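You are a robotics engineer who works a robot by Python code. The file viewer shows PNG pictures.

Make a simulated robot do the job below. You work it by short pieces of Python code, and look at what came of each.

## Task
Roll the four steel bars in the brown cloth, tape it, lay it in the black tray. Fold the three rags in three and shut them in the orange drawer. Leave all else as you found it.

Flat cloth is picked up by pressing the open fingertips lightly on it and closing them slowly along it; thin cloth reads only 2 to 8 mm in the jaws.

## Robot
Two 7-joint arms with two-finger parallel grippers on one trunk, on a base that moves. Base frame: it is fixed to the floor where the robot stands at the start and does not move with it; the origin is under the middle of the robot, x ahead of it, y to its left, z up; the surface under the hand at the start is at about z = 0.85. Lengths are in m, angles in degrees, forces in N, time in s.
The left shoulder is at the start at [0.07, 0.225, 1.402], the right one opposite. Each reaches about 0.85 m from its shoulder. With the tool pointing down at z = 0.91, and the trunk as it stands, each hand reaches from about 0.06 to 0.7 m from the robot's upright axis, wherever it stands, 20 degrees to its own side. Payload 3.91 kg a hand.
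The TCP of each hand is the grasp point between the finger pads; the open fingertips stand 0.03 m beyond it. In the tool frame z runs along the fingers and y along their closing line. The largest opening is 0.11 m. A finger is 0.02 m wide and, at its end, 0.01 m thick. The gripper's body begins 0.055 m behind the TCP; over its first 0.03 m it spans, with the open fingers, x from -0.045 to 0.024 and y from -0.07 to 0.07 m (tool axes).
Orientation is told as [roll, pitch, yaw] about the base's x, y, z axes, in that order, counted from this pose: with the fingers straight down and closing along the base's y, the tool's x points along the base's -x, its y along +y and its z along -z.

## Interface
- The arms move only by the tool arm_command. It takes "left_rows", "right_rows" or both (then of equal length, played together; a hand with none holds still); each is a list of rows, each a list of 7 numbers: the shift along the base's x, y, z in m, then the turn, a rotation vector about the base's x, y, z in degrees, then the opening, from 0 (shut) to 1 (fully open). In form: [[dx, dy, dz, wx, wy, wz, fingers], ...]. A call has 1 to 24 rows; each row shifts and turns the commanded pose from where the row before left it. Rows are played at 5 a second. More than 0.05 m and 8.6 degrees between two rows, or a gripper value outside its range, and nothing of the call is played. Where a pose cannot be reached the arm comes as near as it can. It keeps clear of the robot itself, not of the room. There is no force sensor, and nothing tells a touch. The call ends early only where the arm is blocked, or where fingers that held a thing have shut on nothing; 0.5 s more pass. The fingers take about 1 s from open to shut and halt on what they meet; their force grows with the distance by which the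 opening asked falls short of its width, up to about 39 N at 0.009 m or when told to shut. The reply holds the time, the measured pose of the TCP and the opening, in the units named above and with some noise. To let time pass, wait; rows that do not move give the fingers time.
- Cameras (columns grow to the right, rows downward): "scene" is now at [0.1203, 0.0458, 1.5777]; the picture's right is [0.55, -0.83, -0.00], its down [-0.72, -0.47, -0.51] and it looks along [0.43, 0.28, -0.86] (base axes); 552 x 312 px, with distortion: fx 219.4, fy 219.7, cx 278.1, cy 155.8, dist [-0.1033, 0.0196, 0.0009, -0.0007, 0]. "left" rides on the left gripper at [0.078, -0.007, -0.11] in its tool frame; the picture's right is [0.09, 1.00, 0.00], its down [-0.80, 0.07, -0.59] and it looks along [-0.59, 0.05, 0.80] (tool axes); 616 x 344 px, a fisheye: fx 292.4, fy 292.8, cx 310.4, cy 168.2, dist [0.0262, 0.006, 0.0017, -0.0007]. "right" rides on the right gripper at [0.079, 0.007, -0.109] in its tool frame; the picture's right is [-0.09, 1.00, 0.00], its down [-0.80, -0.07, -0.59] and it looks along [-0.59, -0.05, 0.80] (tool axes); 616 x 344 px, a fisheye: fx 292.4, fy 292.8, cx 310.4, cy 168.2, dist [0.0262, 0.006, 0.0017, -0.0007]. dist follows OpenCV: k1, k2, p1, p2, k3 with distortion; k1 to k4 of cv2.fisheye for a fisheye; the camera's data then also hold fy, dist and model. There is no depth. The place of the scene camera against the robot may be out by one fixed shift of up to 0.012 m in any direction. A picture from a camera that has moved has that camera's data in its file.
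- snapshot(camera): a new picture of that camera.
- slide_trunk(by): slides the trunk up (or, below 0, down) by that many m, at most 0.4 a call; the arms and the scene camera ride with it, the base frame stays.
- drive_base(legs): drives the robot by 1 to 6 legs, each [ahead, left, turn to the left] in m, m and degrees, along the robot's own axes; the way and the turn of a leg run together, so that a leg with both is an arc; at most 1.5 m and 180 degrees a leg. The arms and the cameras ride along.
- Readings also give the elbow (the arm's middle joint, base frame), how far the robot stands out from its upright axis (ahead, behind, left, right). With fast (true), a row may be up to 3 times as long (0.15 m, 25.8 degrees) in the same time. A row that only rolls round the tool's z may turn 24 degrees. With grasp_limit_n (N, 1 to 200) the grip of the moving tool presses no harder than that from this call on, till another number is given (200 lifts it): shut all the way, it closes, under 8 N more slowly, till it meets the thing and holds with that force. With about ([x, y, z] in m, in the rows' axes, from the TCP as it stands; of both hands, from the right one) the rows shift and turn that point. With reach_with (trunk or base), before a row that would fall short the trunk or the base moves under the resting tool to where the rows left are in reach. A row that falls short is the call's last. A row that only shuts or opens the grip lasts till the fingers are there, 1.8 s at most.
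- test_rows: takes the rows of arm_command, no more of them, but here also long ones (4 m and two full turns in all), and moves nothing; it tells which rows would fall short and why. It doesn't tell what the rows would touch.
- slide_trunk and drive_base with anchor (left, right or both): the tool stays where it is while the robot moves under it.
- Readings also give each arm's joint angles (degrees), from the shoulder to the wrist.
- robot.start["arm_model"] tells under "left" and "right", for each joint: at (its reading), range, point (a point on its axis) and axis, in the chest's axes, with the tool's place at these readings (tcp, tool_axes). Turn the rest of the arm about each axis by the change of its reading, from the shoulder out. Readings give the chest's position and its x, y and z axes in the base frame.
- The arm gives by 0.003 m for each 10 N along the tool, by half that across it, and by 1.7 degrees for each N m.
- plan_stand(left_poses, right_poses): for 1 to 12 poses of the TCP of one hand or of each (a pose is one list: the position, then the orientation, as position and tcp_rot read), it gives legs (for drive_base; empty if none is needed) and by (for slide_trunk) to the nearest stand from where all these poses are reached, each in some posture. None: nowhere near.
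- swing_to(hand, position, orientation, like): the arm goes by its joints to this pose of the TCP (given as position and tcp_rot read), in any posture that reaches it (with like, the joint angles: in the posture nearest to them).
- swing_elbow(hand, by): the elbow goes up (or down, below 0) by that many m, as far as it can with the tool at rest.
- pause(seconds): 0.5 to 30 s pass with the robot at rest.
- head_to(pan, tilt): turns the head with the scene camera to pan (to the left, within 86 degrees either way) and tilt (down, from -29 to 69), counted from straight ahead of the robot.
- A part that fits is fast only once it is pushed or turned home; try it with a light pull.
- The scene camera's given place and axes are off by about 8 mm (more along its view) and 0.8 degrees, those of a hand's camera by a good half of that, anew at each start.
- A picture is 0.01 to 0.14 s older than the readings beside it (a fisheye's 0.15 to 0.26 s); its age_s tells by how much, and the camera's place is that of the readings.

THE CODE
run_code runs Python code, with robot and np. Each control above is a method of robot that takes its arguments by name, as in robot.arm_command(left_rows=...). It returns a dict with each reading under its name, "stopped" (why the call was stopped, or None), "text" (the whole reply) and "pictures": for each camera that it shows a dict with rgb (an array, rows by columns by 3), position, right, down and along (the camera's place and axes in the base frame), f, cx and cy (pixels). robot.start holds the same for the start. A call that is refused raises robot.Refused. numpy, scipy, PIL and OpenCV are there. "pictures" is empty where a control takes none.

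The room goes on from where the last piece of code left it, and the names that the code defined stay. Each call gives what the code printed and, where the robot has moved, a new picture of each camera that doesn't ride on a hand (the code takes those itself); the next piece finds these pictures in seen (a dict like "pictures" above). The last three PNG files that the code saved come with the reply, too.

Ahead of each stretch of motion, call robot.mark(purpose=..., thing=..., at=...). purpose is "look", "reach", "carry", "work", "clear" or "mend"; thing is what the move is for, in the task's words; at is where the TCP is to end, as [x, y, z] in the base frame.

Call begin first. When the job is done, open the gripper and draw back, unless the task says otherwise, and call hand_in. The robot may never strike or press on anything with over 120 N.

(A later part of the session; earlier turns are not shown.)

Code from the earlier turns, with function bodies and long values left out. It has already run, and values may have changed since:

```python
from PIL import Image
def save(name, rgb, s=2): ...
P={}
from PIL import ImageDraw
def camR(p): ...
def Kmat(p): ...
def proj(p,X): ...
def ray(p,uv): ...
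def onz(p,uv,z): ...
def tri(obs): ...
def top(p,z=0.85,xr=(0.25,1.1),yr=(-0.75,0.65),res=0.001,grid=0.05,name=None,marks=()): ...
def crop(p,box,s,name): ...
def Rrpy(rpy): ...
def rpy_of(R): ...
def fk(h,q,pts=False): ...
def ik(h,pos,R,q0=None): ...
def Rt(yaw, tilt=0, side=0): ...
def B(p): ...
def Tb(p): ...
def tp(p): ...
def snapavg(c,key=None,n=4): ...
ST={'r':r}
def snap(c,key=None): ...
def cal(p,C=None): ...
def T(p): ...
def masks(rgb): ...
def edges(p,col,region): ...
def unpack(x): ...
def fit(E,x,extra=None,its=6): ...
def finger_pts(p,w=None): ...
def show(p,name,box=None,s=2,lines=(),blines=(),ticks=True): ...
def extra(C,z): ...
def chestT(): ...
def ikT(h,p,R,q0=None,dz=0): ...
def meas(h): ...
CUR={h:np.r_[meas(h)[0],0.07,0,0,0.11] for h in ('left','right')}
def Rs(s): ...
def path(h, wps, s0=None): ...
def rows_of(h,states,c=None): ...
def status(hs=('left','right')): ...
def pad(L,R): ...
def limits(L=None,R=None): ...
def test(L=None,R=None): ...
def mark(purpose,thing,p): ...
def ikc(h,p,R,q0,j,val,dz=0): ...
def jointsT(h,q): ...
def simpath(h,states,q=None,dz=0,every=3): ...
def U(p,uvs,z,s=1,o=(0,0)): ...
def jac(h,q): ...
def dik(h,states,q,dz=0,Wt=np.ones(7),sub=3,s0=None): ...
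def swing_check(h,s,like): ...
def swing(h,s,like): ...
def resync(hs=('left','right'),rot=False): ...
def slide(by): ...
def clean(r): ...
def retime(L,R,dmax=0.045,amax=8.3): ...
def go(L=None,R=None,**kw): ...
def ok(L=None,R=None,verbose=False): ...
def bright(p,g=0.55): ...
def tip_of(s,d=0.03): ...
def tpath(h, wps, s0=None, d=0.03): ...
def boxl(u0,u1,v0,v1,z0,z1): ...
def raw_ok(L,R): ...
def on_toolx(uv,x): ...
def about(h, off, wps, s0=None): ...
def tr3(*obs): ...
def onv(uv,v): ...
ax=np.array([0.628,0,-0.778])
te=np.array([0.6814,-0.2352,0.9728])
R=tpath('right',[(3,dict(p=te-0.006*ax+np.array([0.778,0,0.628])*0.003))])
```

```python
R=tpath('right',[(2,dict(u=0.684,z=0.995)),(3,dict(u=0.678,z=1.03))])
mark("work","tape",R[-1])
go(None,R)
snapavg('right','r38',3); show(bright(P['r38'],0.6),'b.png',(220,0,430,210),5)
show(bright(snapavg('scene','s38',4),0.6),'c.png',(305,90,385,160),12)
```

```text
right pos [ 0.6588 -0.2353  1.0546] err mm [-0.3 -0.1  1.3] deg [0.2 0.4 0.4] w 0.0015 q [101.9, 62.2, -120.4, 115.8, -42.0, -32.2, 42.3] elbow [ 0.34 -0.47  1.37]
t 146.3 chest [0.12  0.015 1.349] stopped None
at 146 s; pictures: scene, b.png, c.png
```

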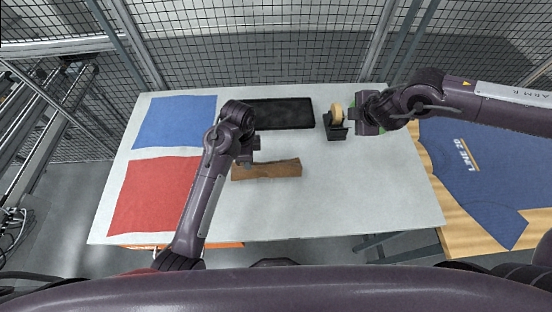

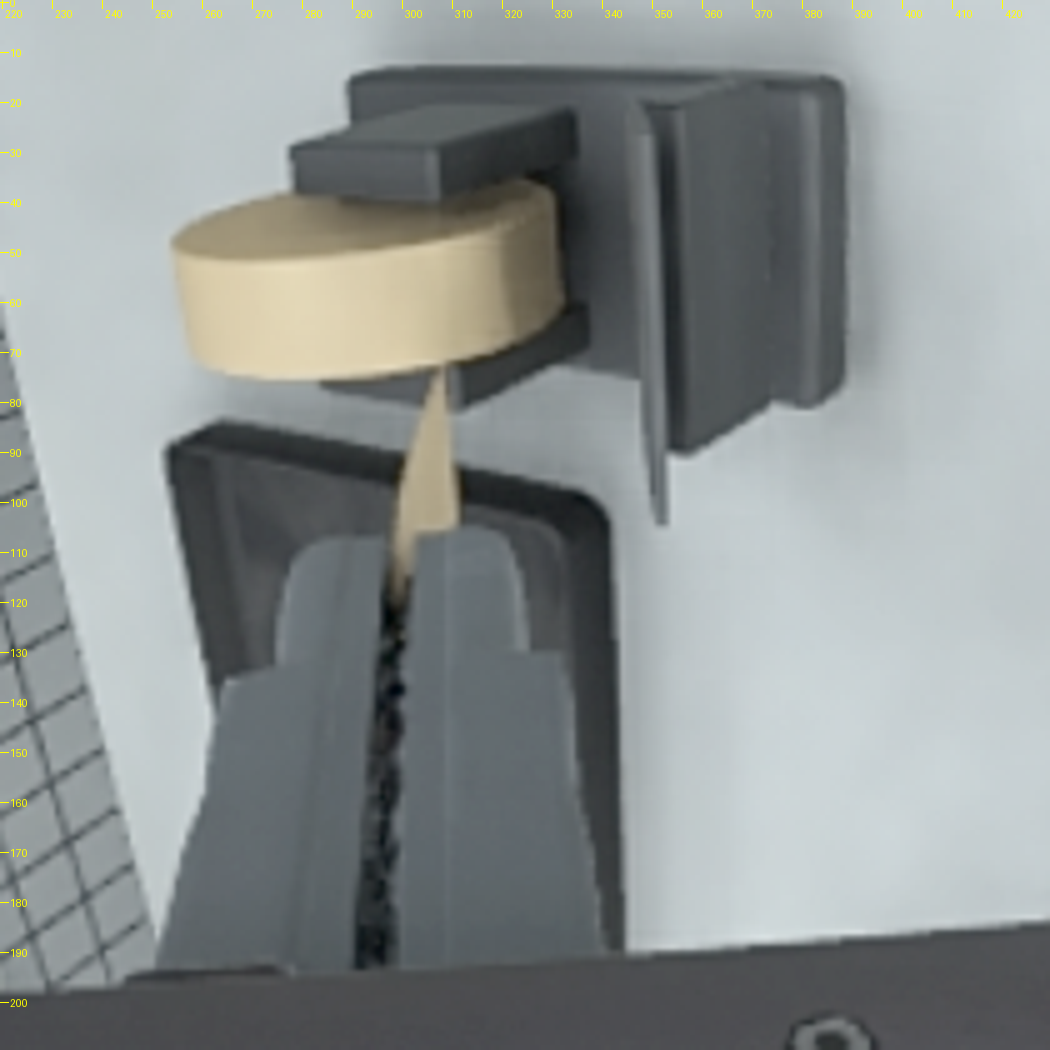

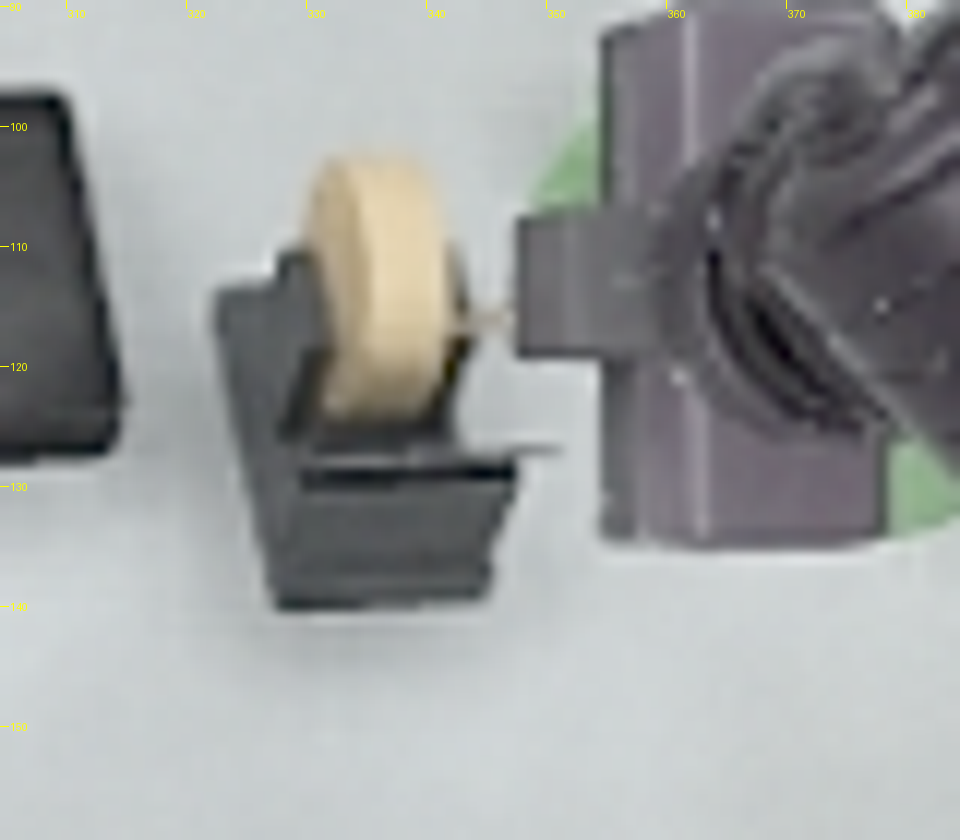

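```python
q=T(P['r38']); tpn=tip_of(CUR['right'])[:3]
e=onv((308.5,72),-0.2472); print(e,tpn,np.linalg.norm((e-tpn)[[0,2]]),np.degrees(np.arctan2(e[0]-tpn[0],tpn[2]-e[2])))
print(onv((300,92),-0.2472),onv((297.5,105),-0.2472))
print('dispenser',U(P['r38'],[(388,17),(388.5,76)],0.854).round(4))
# roll outline
for z in (0.855,0.865,0.875,0.885):
    print(z,'hem',U(P['l35'],[(341,120),(330,145),(325,170),(328,195)],z)[:,:2].round(3).tolist(),'far',U(P['l35'],[(355,115),(343,160),(338,200)],z)[:,:2].round(3).tolist(),'near',U(P['l35'],[(270,100),(277,190)],z)[:,:2].round(3).tolist())
top(T(bright(P['s38'],0.7)),z=0.87,name='top1.png',xr=(0.52,0.68),yr=(-0.14,0.2),res=0.0003,grid=0.02)
top(T(bright(P['l35'],0.7)),z=0.87,name='top0.png',xr=(0.52,0.68),yr=(-0.14,0.2),res=0.0003,grid=0.02)
```

```text
[ 0.7057 -0.2472  0.987 ] [ 0.678  -0.2352  1.03  ] 0.05114968230595377 32.78906934754222
[ 0.6869 -0.2472  1.0183] [ 0.6762 -0.2472  1.033 ]
dispenser [[ 0.708  -0.2679  0.854 ]
 [ 0.7064 -0.204   0.854 ]]
0.855 hem [[0.616, 0.062], [0.61, 0.038], [0.609, 0.013], [0.616, -0.015]] far [[0.626, 0.067], [0.623, 0.025], [0.626, -0.021]] near [[0.561, 0.074], [0.569, -0.014]]
0.865 hem [[0.615, 0.067], [0.609, 0.045], [0.608, 0.02], [0.614, -0.007]] far [[0.624, 0.072], [0.621, 0.032], [0.624, -0.012]] near [[0.562, 0.078], [0.569, -0.005]]
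0.875 hem [[0.613, 0.072], [0.608, 0.051], [0.607, 0.028], [0.613, 0.002]] far [[0.622, 0.077], [0.619, 0.038], [0.622, -0.003]] near [[0.564, 0.082], [0.57, 0.004]]
0.885 hem [[0.611, 0.077], [0.607, 0.057], [0.606, 0.035], [0.611, 0.011]] far [[0.62, 0.081], [0.617, 0.045], [0.62, 0.007]] near [[0.565, 0.087], [0.571, 0.012]]
at 146 s; pictures: top1.png, top0.png
```

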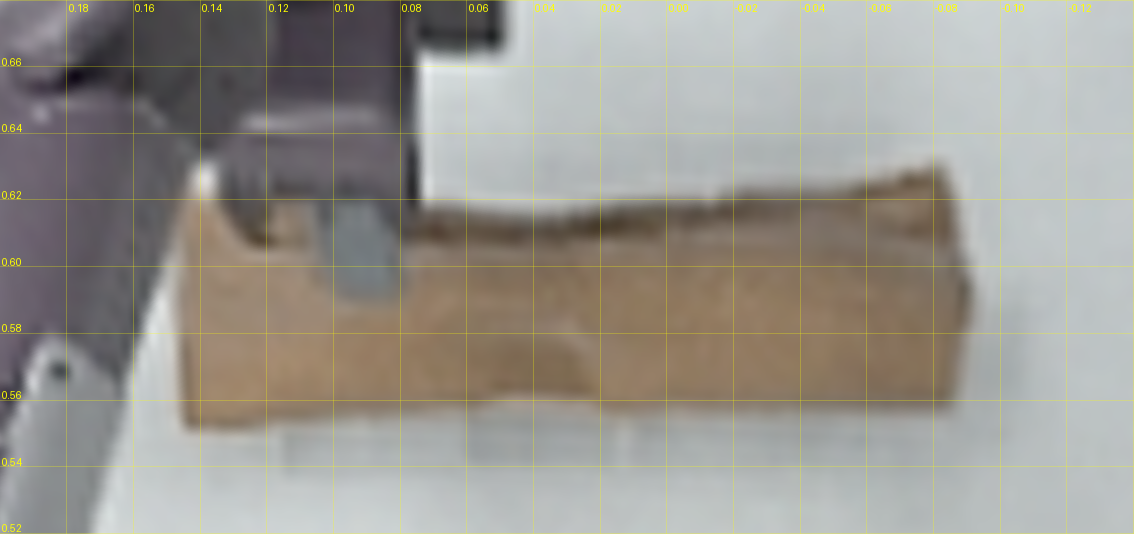

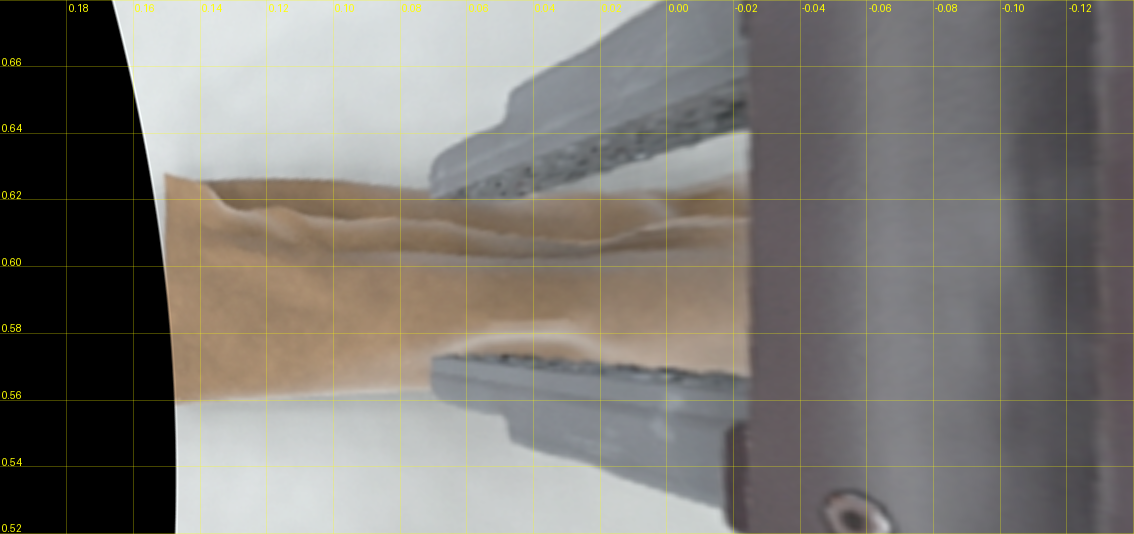

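```python
sT=tip_of([0.58,0.0,0.945,90,62,0,0.0],-0.03)
q=np.array([20,30,-85,100,65,-40,-65.])
for j5 in (55,62,68,75):
    q,er=ikc('right',sT[:3],Rs(sT),q,4,j5); print(q.round(),round(er,1),jointsT('right',q)[3].round(3))
    if j5==62: qT=q.copy()
def swing_check(h,s,like):
    q0=np.array(ST['r'][h+'_joint angles']); c,A=chestT()
    for a in np.linspace(0,1,9):
        qq=q0+(like-q0)*a; Tq,Aq=fk(h,qq); print(jointsT(h,qq)[-1].round(3),'z',Tb(A.T@Aq[:,2]).round(2),'elbow',jointsT(h,qq)[3].round(2))
swing_check('right',sT,qT)
print(ok(None,tpath('right',[(4,dict(u=0.63,v=-0.18,z=1.01,tilt=48)),(6,dict(u=0.58,v=0.02,z=0.94,tilt=62)),(3,dict(u=0.59,v=0.035,z=0.90))])))
```

```text
[-13.   4. -52. 105.  55. -25. -99.] 0.0 [ 0.133 -0.219  1.053]
[ -5.  10. -60. 104.  62. -30. -93.] 0.0 [ 0.171 -0.247  1.05 ]
[  3.  14. -69. 103.  68. -35. -88.] 0.0 [ 0.208 -0.267  1.054]
[ 13.  18. -80. 102.  75. -43. -82.] 0.0 [ 0.255 -0.285  1.065]
[ 0.656 -0.236  1.056] z [ 0.63  0.01 -0.78] elbow [ 0.34 -0.47  1.37]
[ 0.653 -0.137  1.03 ] z [ 0.63  0.23 -0.74] elbow [ 0.37 -0.45  1.34]
[ 0.635 -0.041  1.018] z [ 0.61  0.44 -0.66] elbow [ 0.39 -0.43  1.29]
[0.612 0.04  1.023] z [ 0.61  0.6  -0.53] elbow [ 0.39 -0.4   1.23]
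[0.595 0.095 1.039] z [ 0.64  0.67 -0.37] elbow [ 0.38 -0.37  1.18]
[0.59  0.117 1.053] z [ 0.73  0.64 -0.26] elbow [ 0.34 -0.34  1.13]
[0.593 0.104 1.049] z [ 0.84  0.5  -0.22] elbow [ 0.3  -0.31  1.09]
[0.587 0.062 1.018] z [ 0.91  0.27 -0.3 ] elbow [ 0.24 -0.28  1.06]
[0.554 0.    0.959] z [ 0.88  0.   -0.47] elbow [ 0.17 -0.25  1.05]
True
at 146 s; pictures: scene
```

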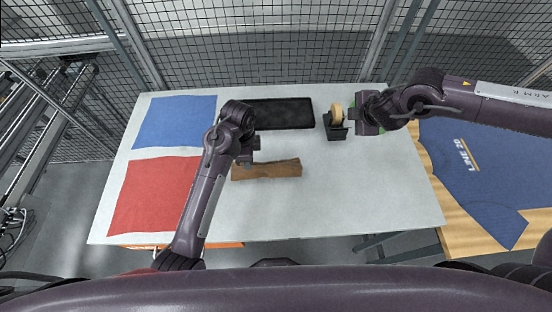

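```python
R=tpath('right',[(4,dict(u=0.63,v=-0.18,z=1.005,tilt=48)),(5,dict(u=0.58,v=-0.03,z=0.94,tilt=61)),(3,dict(u=0.578,v=0.033,z=0.925,tilt=62))])
L=tpath('left',[(5,dict(u=0.645,v=0.085,z=0.915,tilt=-4,w=0.0))])
mark("carry","tape",R[-1])
go(L,R)
snapavg('right','r39',3); show(bright(P['r39'],0.6),'b.png',(220,0,430,210),5)
snapavg('left','l39',3); show(bright(P['l39'],0.6),'a.png',(170,0,380,210),5)
show(bright(snapavg('scene','s39',4),0.6),'c.png',(200,110,340,250),7)
```

```text
left pos [0.6466 0.0843 0.946 ] err mm [-0.5 -0.7  1.1] deg [-0.2 -0.2  0.1] w 0.0 q [22.3, -8.2, -16.4, 78.3, 0.6, -105.3, -72.4] elbow [0.32 0.19 1.08]
right pos [0.5514 0.0332 0.9396] err mm [-0.1  0.2  0.5] deg [-0.2  0.5  0.2] w 0.0015 q [70.7, 10.8, -130.7, 103.0, 8.2, -89.0, 31.4] elbow [ 0.46 -0.25  1.24]
t 150.1 chest [0.121 0.017 1.35 ] stopped None
at 150 s; pictures: scene, b.png, a.png, c.png
```

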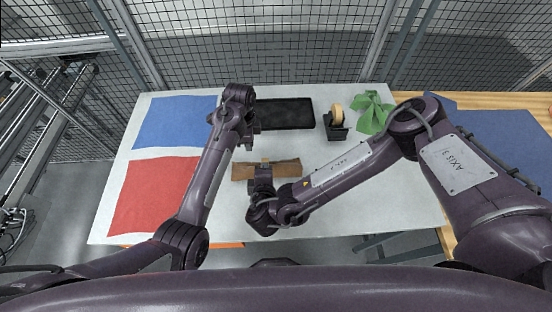

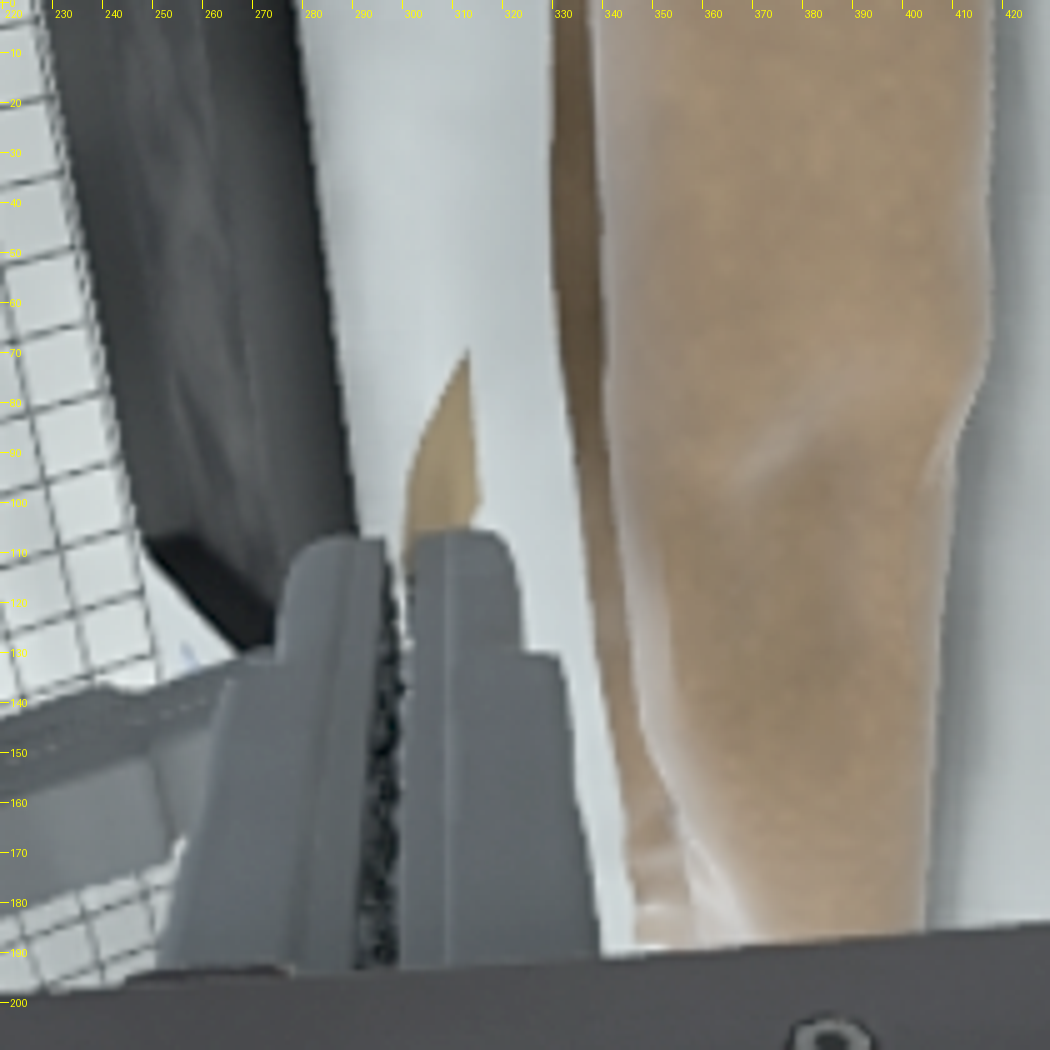

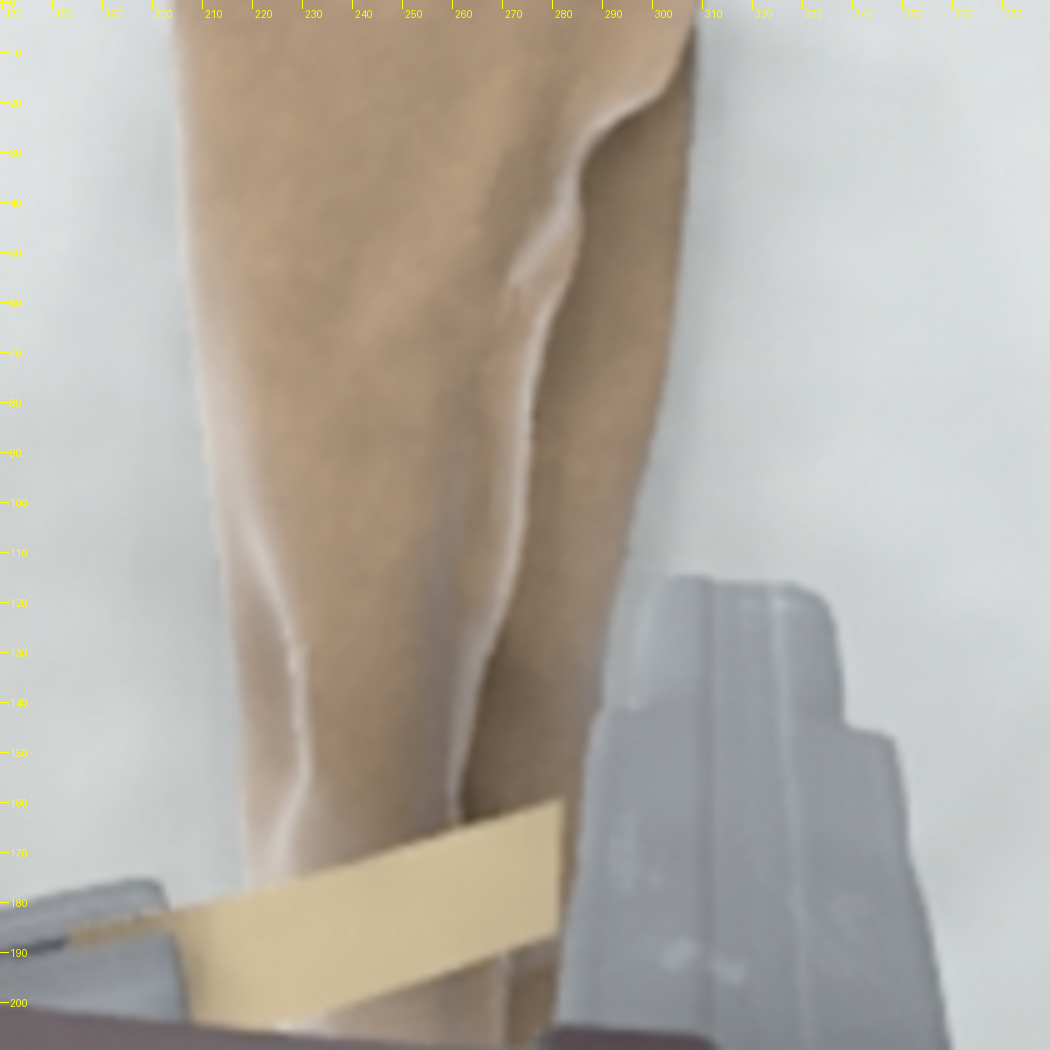

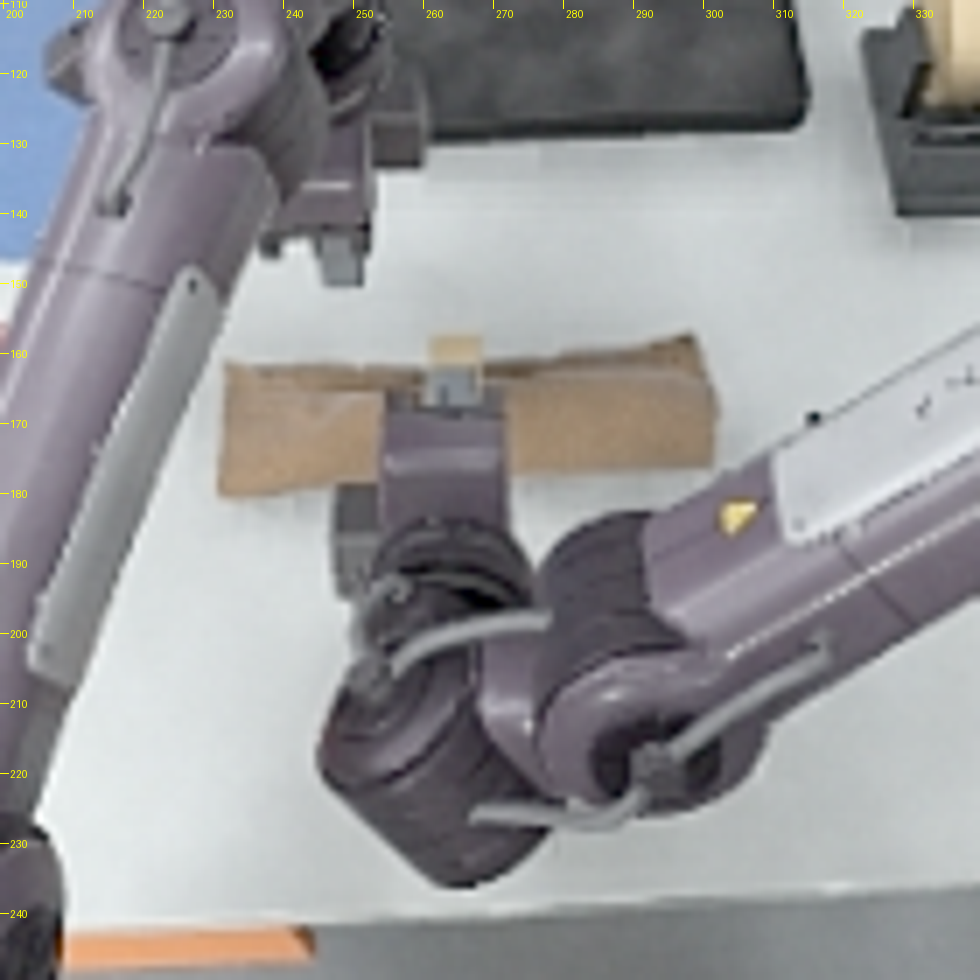

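```python
print('strip end L'); tr3(('l39',(282,159.5)),('r39',(315.5,100)))
print('strip end R'); tr3(('l39',(282,185)),('r39',(313,69)))
F={'hem':[('l39',(261,150)),('l35',(327,160)),('r39',(335,105))],
   'far':[('l39',(286,150)),('l35',(342,160))],
   'near':[('l39',(218,160)),('l35',(278,165)),('r39',(409,105))],
   'crease':[('l39',(231,150)),('l35',(293,150))],
   'ridge':[('l39',(253,150)),('l35',(318,155)),('r39',(343,105))]}
I=Image.new('RGB',(1200,800),'white'); d=ImageDraw.Draw(I)
def xy(u,z): return ((u-0.54)*10000,(0.925-z)*10000)
for u in np.arange(0.54,0.66,0.01): d.line([xy(u,0.845),xy(u,0.925)],fill=(230,230,230)); d.text(xy(u,0.925),'%.2f'%u,fill='black')
for z in np.arange(0.85,0.925,0.01): d.line([xy(0.54,z),xy(0.66,z)],fill=(230,230,230)); d.text(xy(0.54,z),'%.2f'%z,fill='black')
for (k,obs),col in zip(F.items(),['red','blue','green','orange','purple']):
    for key,uv in obs:
        q=T(P[key]); r_=ray(q,uv)[0]; a_=q['position']; b_=a_+r_*0.3
        d.line([xy(a_[0],a_[2]),xy(b_[0],b_[2])],fill=col); print(k,key,(a_+r_*(0.875-a_[2])/r_[2]).round(3))
I.save('a.png')
```

```text
strip end L
[0.6229 0.0443 0.8908] [array([0.5, 0.9]), array([0.6, 0.7])]
strip end R
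[0.6235 0.0207 0.8904] [array([0.4, 0.8]), array([0.7, 0.6])]
hem l39 [0.604 0.04  0.875]
hem l35 [0.607 0.037 0.875]
hem r39 [0.623 0.052 0.875]
far l39 [0.623 0.043 0.875]
far l35 [0.619 0.038 0.875]
near l39 [0.568 0.026 0.875]
near l35 [0.571 0.029 0.875]
near r39 [0.547 0.024 0.875]
crease l39 [0.58  0.037 0.875]
crease l35 [0.581 0.044 0.875]
ridge l39 [0.598 0.039 0.875]
ridge l35 [0.6   0.041 0.875]
ridge r39 [0.611 0.048 0.875]
at 150 s; pictures: a.png
```

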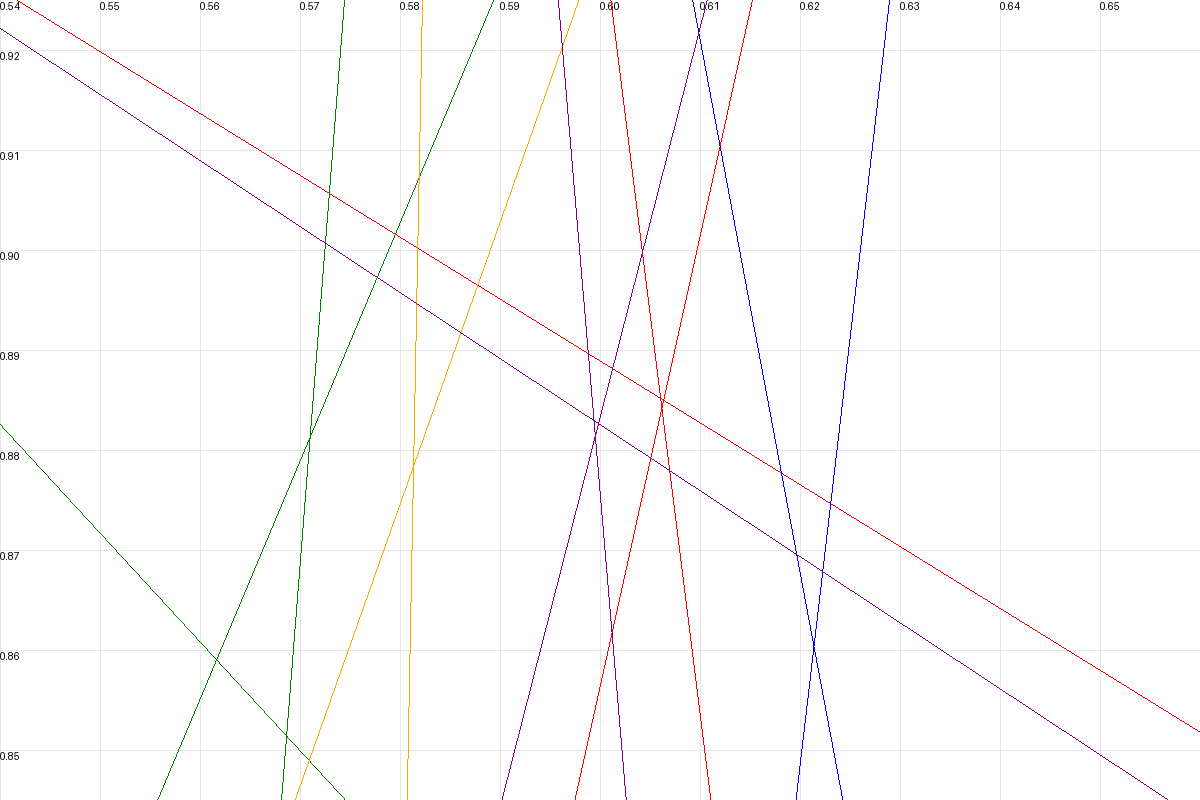

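```python
R=tpath('right',[(2,dict(u=0.577,z=0.907)),(3,dict(u=0.581,z=0.895))])
mark("work","tape",R[-1])
L=tpath('left',[(2,{}),(3,dict(u=0.63,v=0.06,z=0.91))])
go(L,R)
snapavg('right','r40',2); show(bright(P['r40'],0.6),'b.png',(220,0,430,210),5)
snapavg('left','l40',2); show(bright(P['l40'],0.6),'a.png',(170,0,380,210),5)
```

```text
left pos [0.6313 0.0593 0.9404] err mm [-0.8 -0.7  0.5] deg [-0.1 -0.2  0.1] w 0.0 q [21.1, -8.1, -22.5, 79.0, 9.9, -104.9, -75.8] elbow [0.31 0.19 1.08]
right pos [0.555  0.0328 0.91  ] err mm [ 0.5 -0.2  0.9] deg [-0.2  0.5  0.2] w 0.0015 q [68.8, 8.2, -133.5, 97.4, 9.1, -86.6, 33.7] elbow [ 0.46 -0.24  1.23]
t 151.8 chest [0.121 0.017 1.349] stopped None
at 152 s; pictures: scene, b.png, a.png
```

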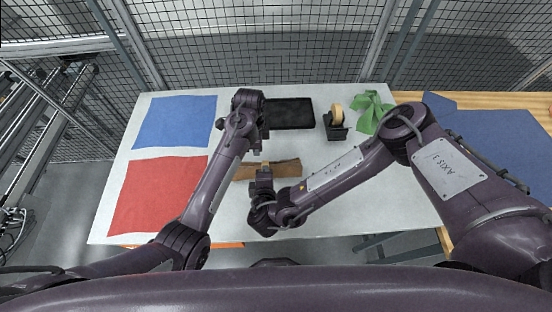

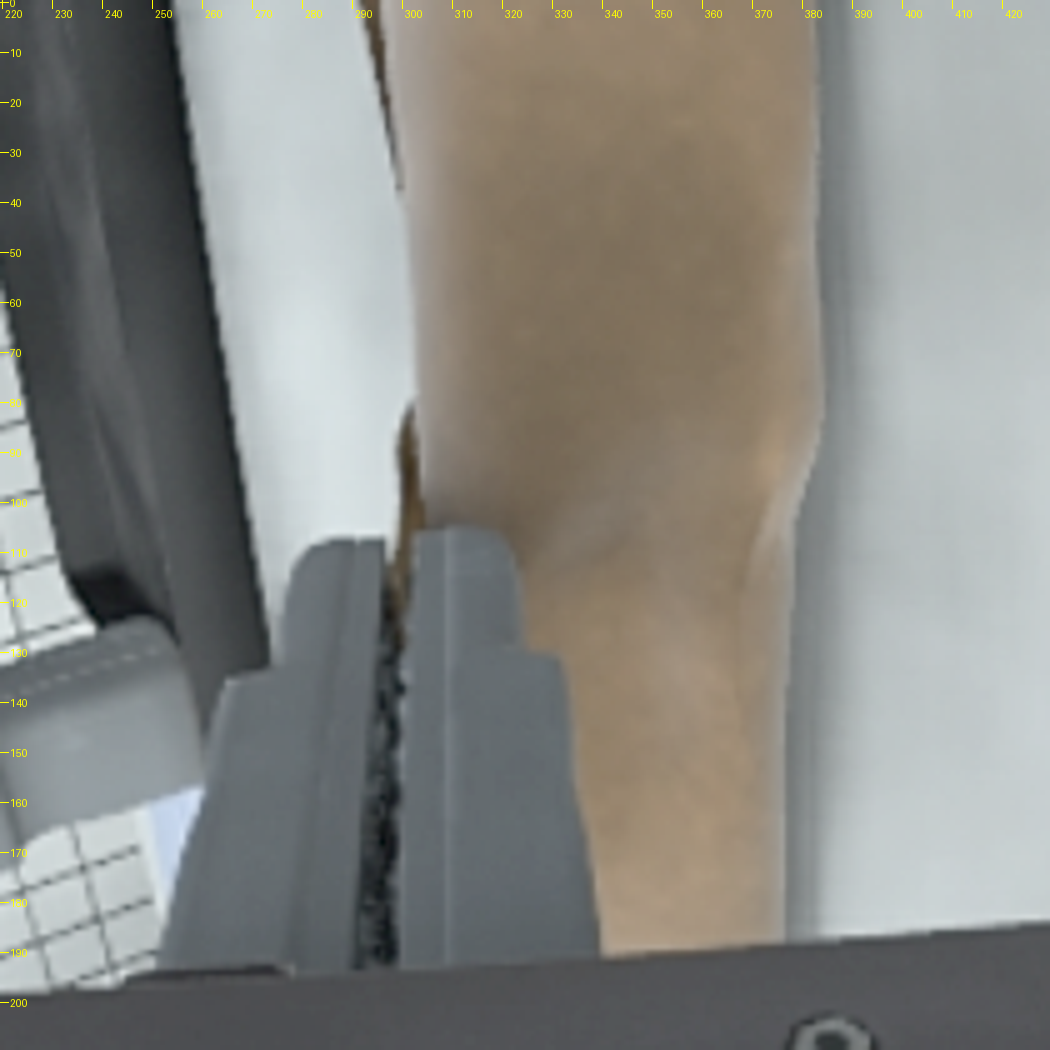

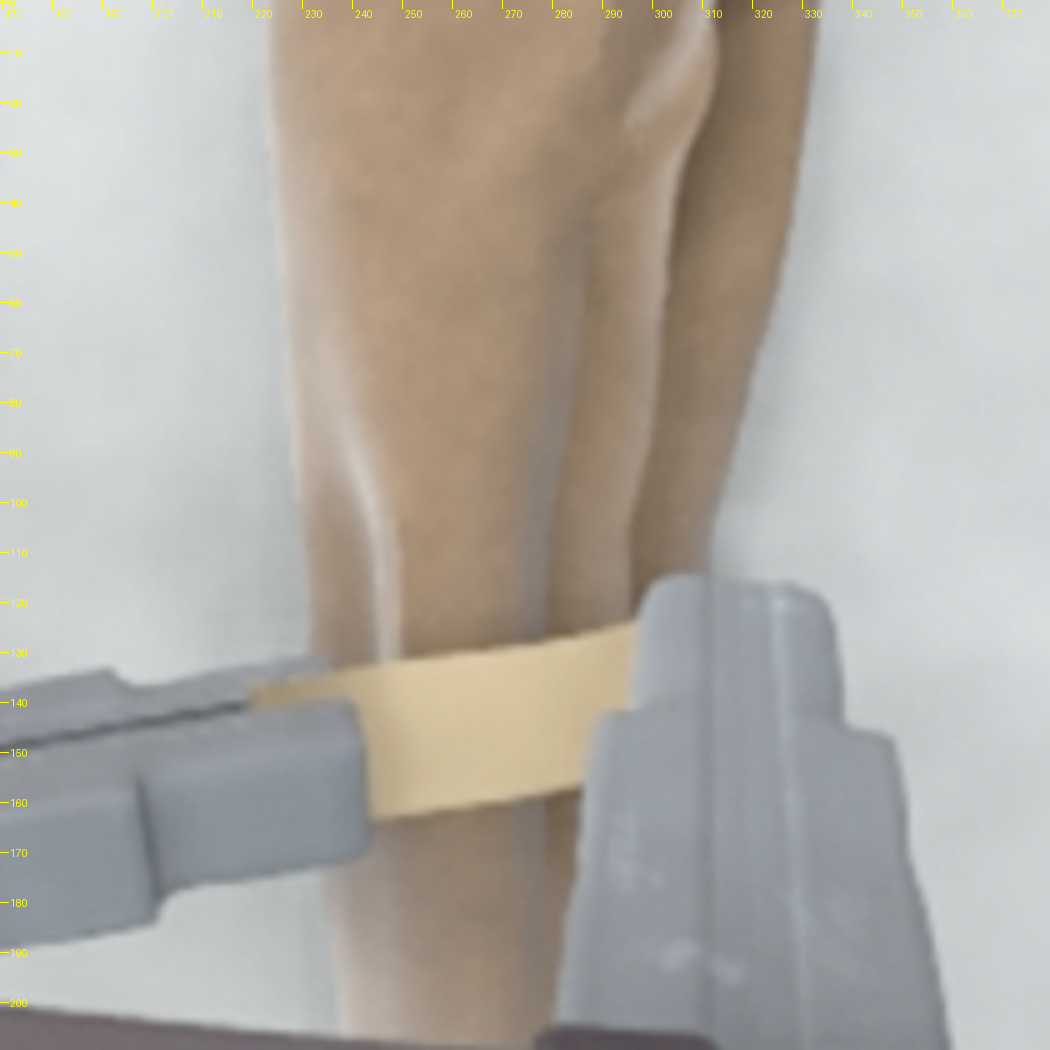

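```python
status()
print(CUR)
for c in ('scene','left','right'):
    snap(c,c+'_n0')
show(bright(P['scene_n0'],0.7),'a.png',(180,60,420,240),4)
show(bright(P['left_n0'],0.7),'b.png',(0,0,616,344),2)
show(bright(P['right_n0'],0.7),'c.png',(0,0,616,344),2)
import inspect
```

```text
left pos [0.6313 0.0593 0.9404] err mm [-0.8 -0.7  0.5] deg [-0.1 -0.2  0.1] w 0.0 q [21.1, -8.1, -22.5, 79.0, 9.9, -104.9, -75.8] elbow [0.31 0.19 1.08]
right pos [0.555  0.0328 0.91  ] err mm [ 0.5 -0.2  0.9] deg [-0.2  0.5  0.2] w 0.0015 q [68.8, 8.2, -133.5, 97.4, 9.1, -86.6, 33.7] elbow [ 0.46 -0.24  1.23]
t 151.8 chest [0.121 0.017 1.349] stopped None
{'left': array([  0.63209269,   0.06      ,   0.93992692, -90.        ,  -4.        ,   0.        ,   0.        ]), 'right': array([ 0.55451157,  0.033     ,  0.90908415, 90.        , 62.        ,  0.        ,  0.        ])}
at 152 s; pictures: a.png, b.png, c.png
```

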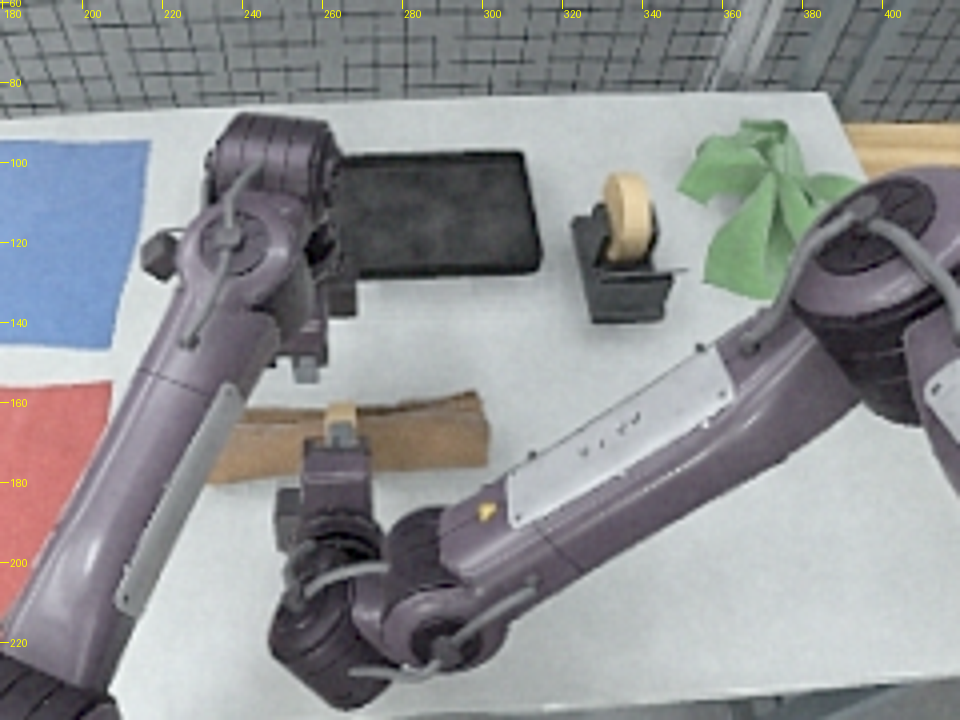

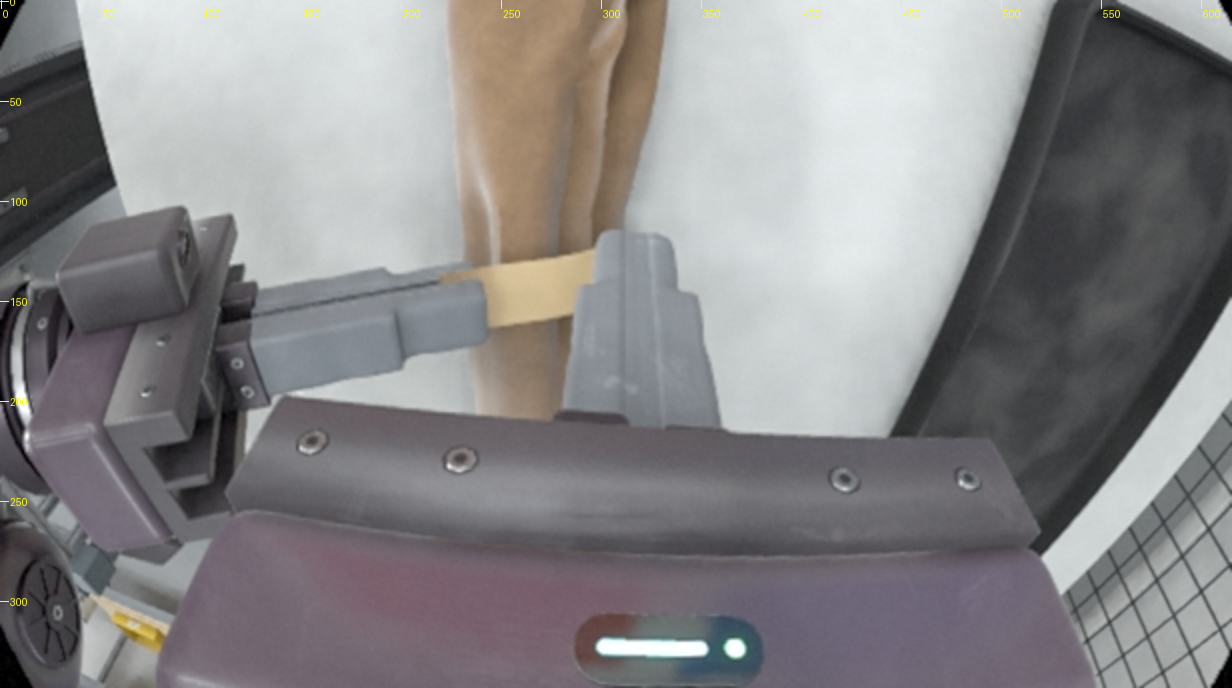

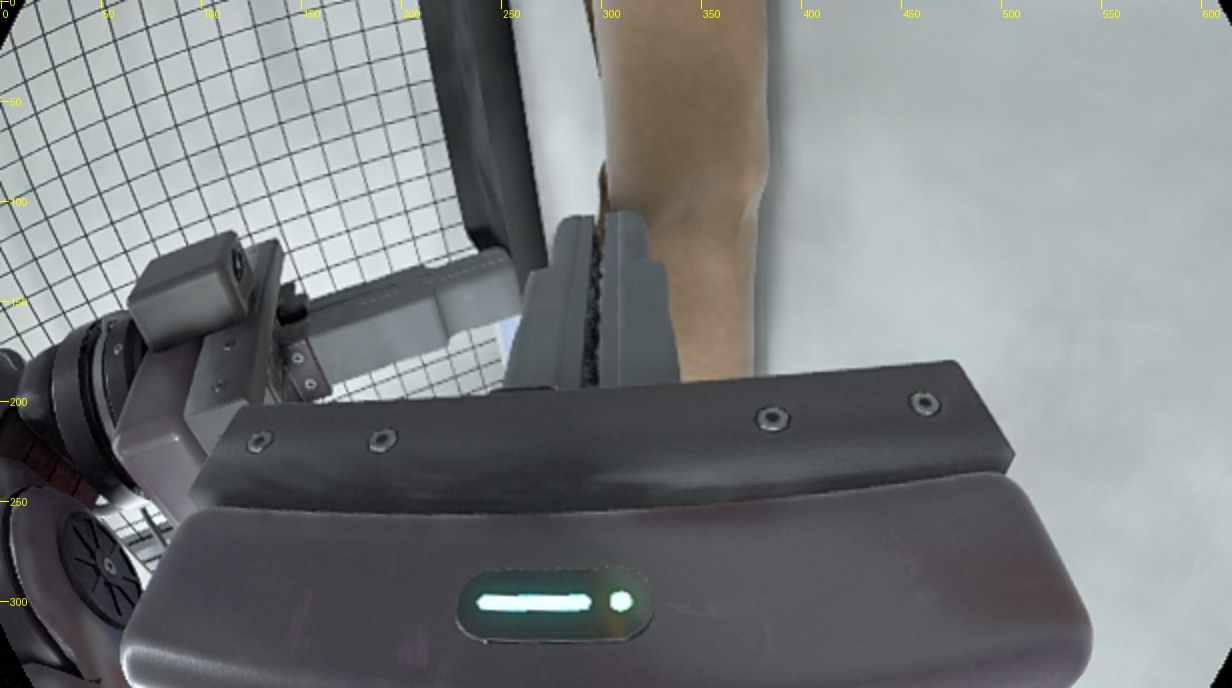

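```python
mark('work','tape',(0.609,0.033,0.910))
L=tpath('left',[(3,dict(u=0.609,v=0.034,z=0.897)),(3,dict(u=0.607,v=0.033,z=0.880)),(2,dict())])
go(L,None)
for c in ('scene','left','right'):
    snap(c,c+'_n1')
show(bright(P['scene_n1'],0.7),'a.png',(220,130,320,205),10)
show(bright(P['left_n1'],0.7),'b.png',(180,60,420,220),5)
show(bright(P['right_n1'],0.7),'c.png',(180,60,420,220),5)
```

```text
Traceback (most recent call last):
  File "code85", line 3, in <module>
    go(L,None)
    ~~^^^^^^^^
  File "code31", line 14, in go
    return _go(L,R,**kw)
  File "code26", line 13, in go
    if 'every row' not in t['text']: raise RuntimeError(t['text'])
                                     ^^^^^^^^^^^^^^^^^^^^^^^^^^^^^
RuntimeError: left hand would fall short: row 6 (row 6: the arm would meet the robot's body; short by 0.003 m and 0.0 degrees; another posture of the arm reaches the last pose; with reach_with the robot looks for a place from which the rows are in reach)
at 152 s; pictures: scene
```

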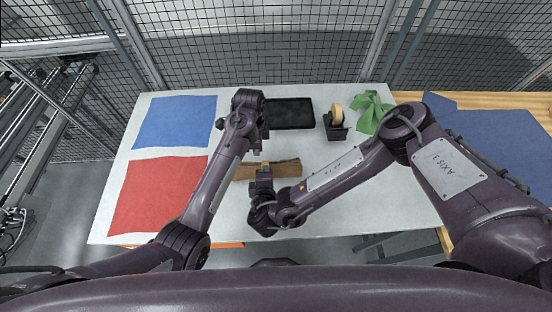

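```python
for u,tl in [(0.607,-4),(0.607,-10),(0.607,-14),(0.610,-4),(0.610,-10),(0.612,-10),(0.613,-14)]:
    L=tpath('left',[(3,dict(u=u+0.002,v=0.034,z=0.897,tilt=tl)),(3,dict(u=u,v=0.033,z=0.880)),(2,dict())])
    print(u,tl,ok(L,None))
```

```text
0.607 -4 left hand would fall short: row 6 (row 6: the arm would meet the robot's body; short by 0.003 m and 0.0 degrees; another posture of the arm reaches the last pose; with re
0.607 -10 left hand would fall short: row 5 (row 5: the arm would meet the robot's body; short by 0.007 m and 0.0 degrees; another posture of the arm reaches the last pose; with re
0.607 -14 left hand would fall short: row 5, 6 (row 5: the arm would meet the robot's body; short by 0.007 m and 0.0 degrees; another posture of the arm reaches the last pose; with
0.61 -4 left hand would fall short: row 6 (row 6: the arm would meet the robot's body; short by 0.003 m and 0.0 degrees; another posture of the arm reaches the last pose; with re
0.61 -10 left hand would fall short: row 5 (row 5: the arm would meet the robot's body; short by 0.007 m and 0.0 degrees; another posture of the arm reaches the last pose; with re
0.612 -10 left hand would fall short: row 5, 6 (row 5: the arm would meet the robot's body; short by 0.007 m and 0.0 degrees; another posture of the arm reaches the last pose; with
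0.613 -14 left hand would fall short: row 4, 5, 6 (row 4: the arm would meet the robot's body; short by 0.007 m and 0.0 degrees; another posture of the arm reaches the last pose; w
at 152 s; pictures: scene
```

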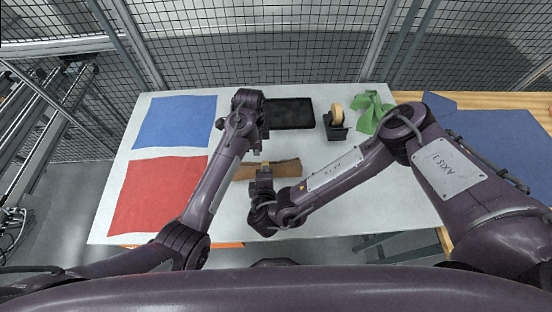

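```python
for u,tl,sd in [(0.607,-2,0),(0.607,0,0),(0.607,3,0),(0.607,-2,5),(0.607,-2,-5),(0.607,-4,8),(0.607,-4,-8)]:
    L=tpath('left',[(3,dict(u=u+0.002,v=0.034,z=0.897,tilt=tl,side=sd)),(3,dict(u=u,v=0.033,z=0.880)),(2,dict())])
    print(u,tl,sd,ok(L,None), Rs(L[-1])[:,2].round(2))
```

```text
0.607 -2 0 left hand would fall short: row 5 (row 5: the arm would meet the robot's body; short by 0.007 m and 0.0 degrees; another posture of the arm reaches the last pose; with re [-0.03  0.   -1.  ]
0.607 0 0 True [ 0.  0. -1.]
0.607 3 0 True [ 0.05  0.   -1.  ]
0.607 -2 5 True [-0.03  0.09 -1.  ]
0.607 -2 -5 left hand would fall short: row 4, 5, 6 (row 4: the arm would meet the robot's body; short by 0.005 m and 0.0 degrees; another posture of the arm reaches the last pose; w [-0.03 -0.09 -1.  ]
0.607 -4 8 True [-0.07  0.14 -0.99]
0.607 -4 -8 left hand would fall short: row 4, 5, 6 (row 4: the arm would meet the robot's body; short by 0.006 m and 0.0 degrees; another posture of the arm reaches the last pose; w [-0.07 -0.14 -0.99]
at 152 s; pictures: scene
```

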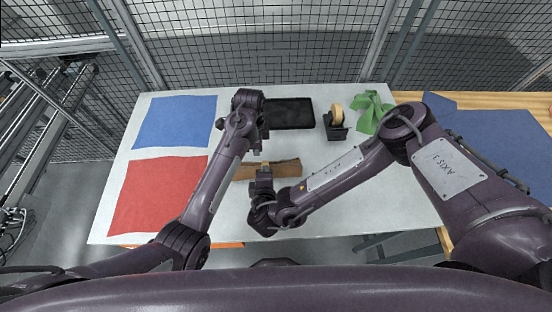

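```python
mark('work','tape',(0.607,0.033,0.910))
L=tpath('left',[(3,dict(u=0.609,v=0.034,z=0.897,tilt=0.5)),(3,dict(u=0.607,v=0.033,z=0.880)),(2,dict())])
go(L,None)
for c in ('scene','left','right'):
    snap(c,c+'_n1')
show(bright(P['scene_n1'],0.7),'a.png',(220,130,320,205),10)
show(bright(P['left_n1'],0.7),'b.png',(180,60,420,220),5)
show(bright(P['right_n1'],0.7),'c.png',(180,60,420,220),5)
```

```text
left pos [0.6068 0.0331 0.9111] err mm [0.1 0.1 1.1] deg [-0.3 -0.3  0.1] w 0.0 q [15.5, -6.7, -28.7, 81.9, 10.8, -97.8, -71.4] elbow [0.28 0.2  1.07]
t 153.4 chest [0.121 0.017 1.349] stopped None
at 153 s; pictures: scene, a.png, b.png, c.png
```

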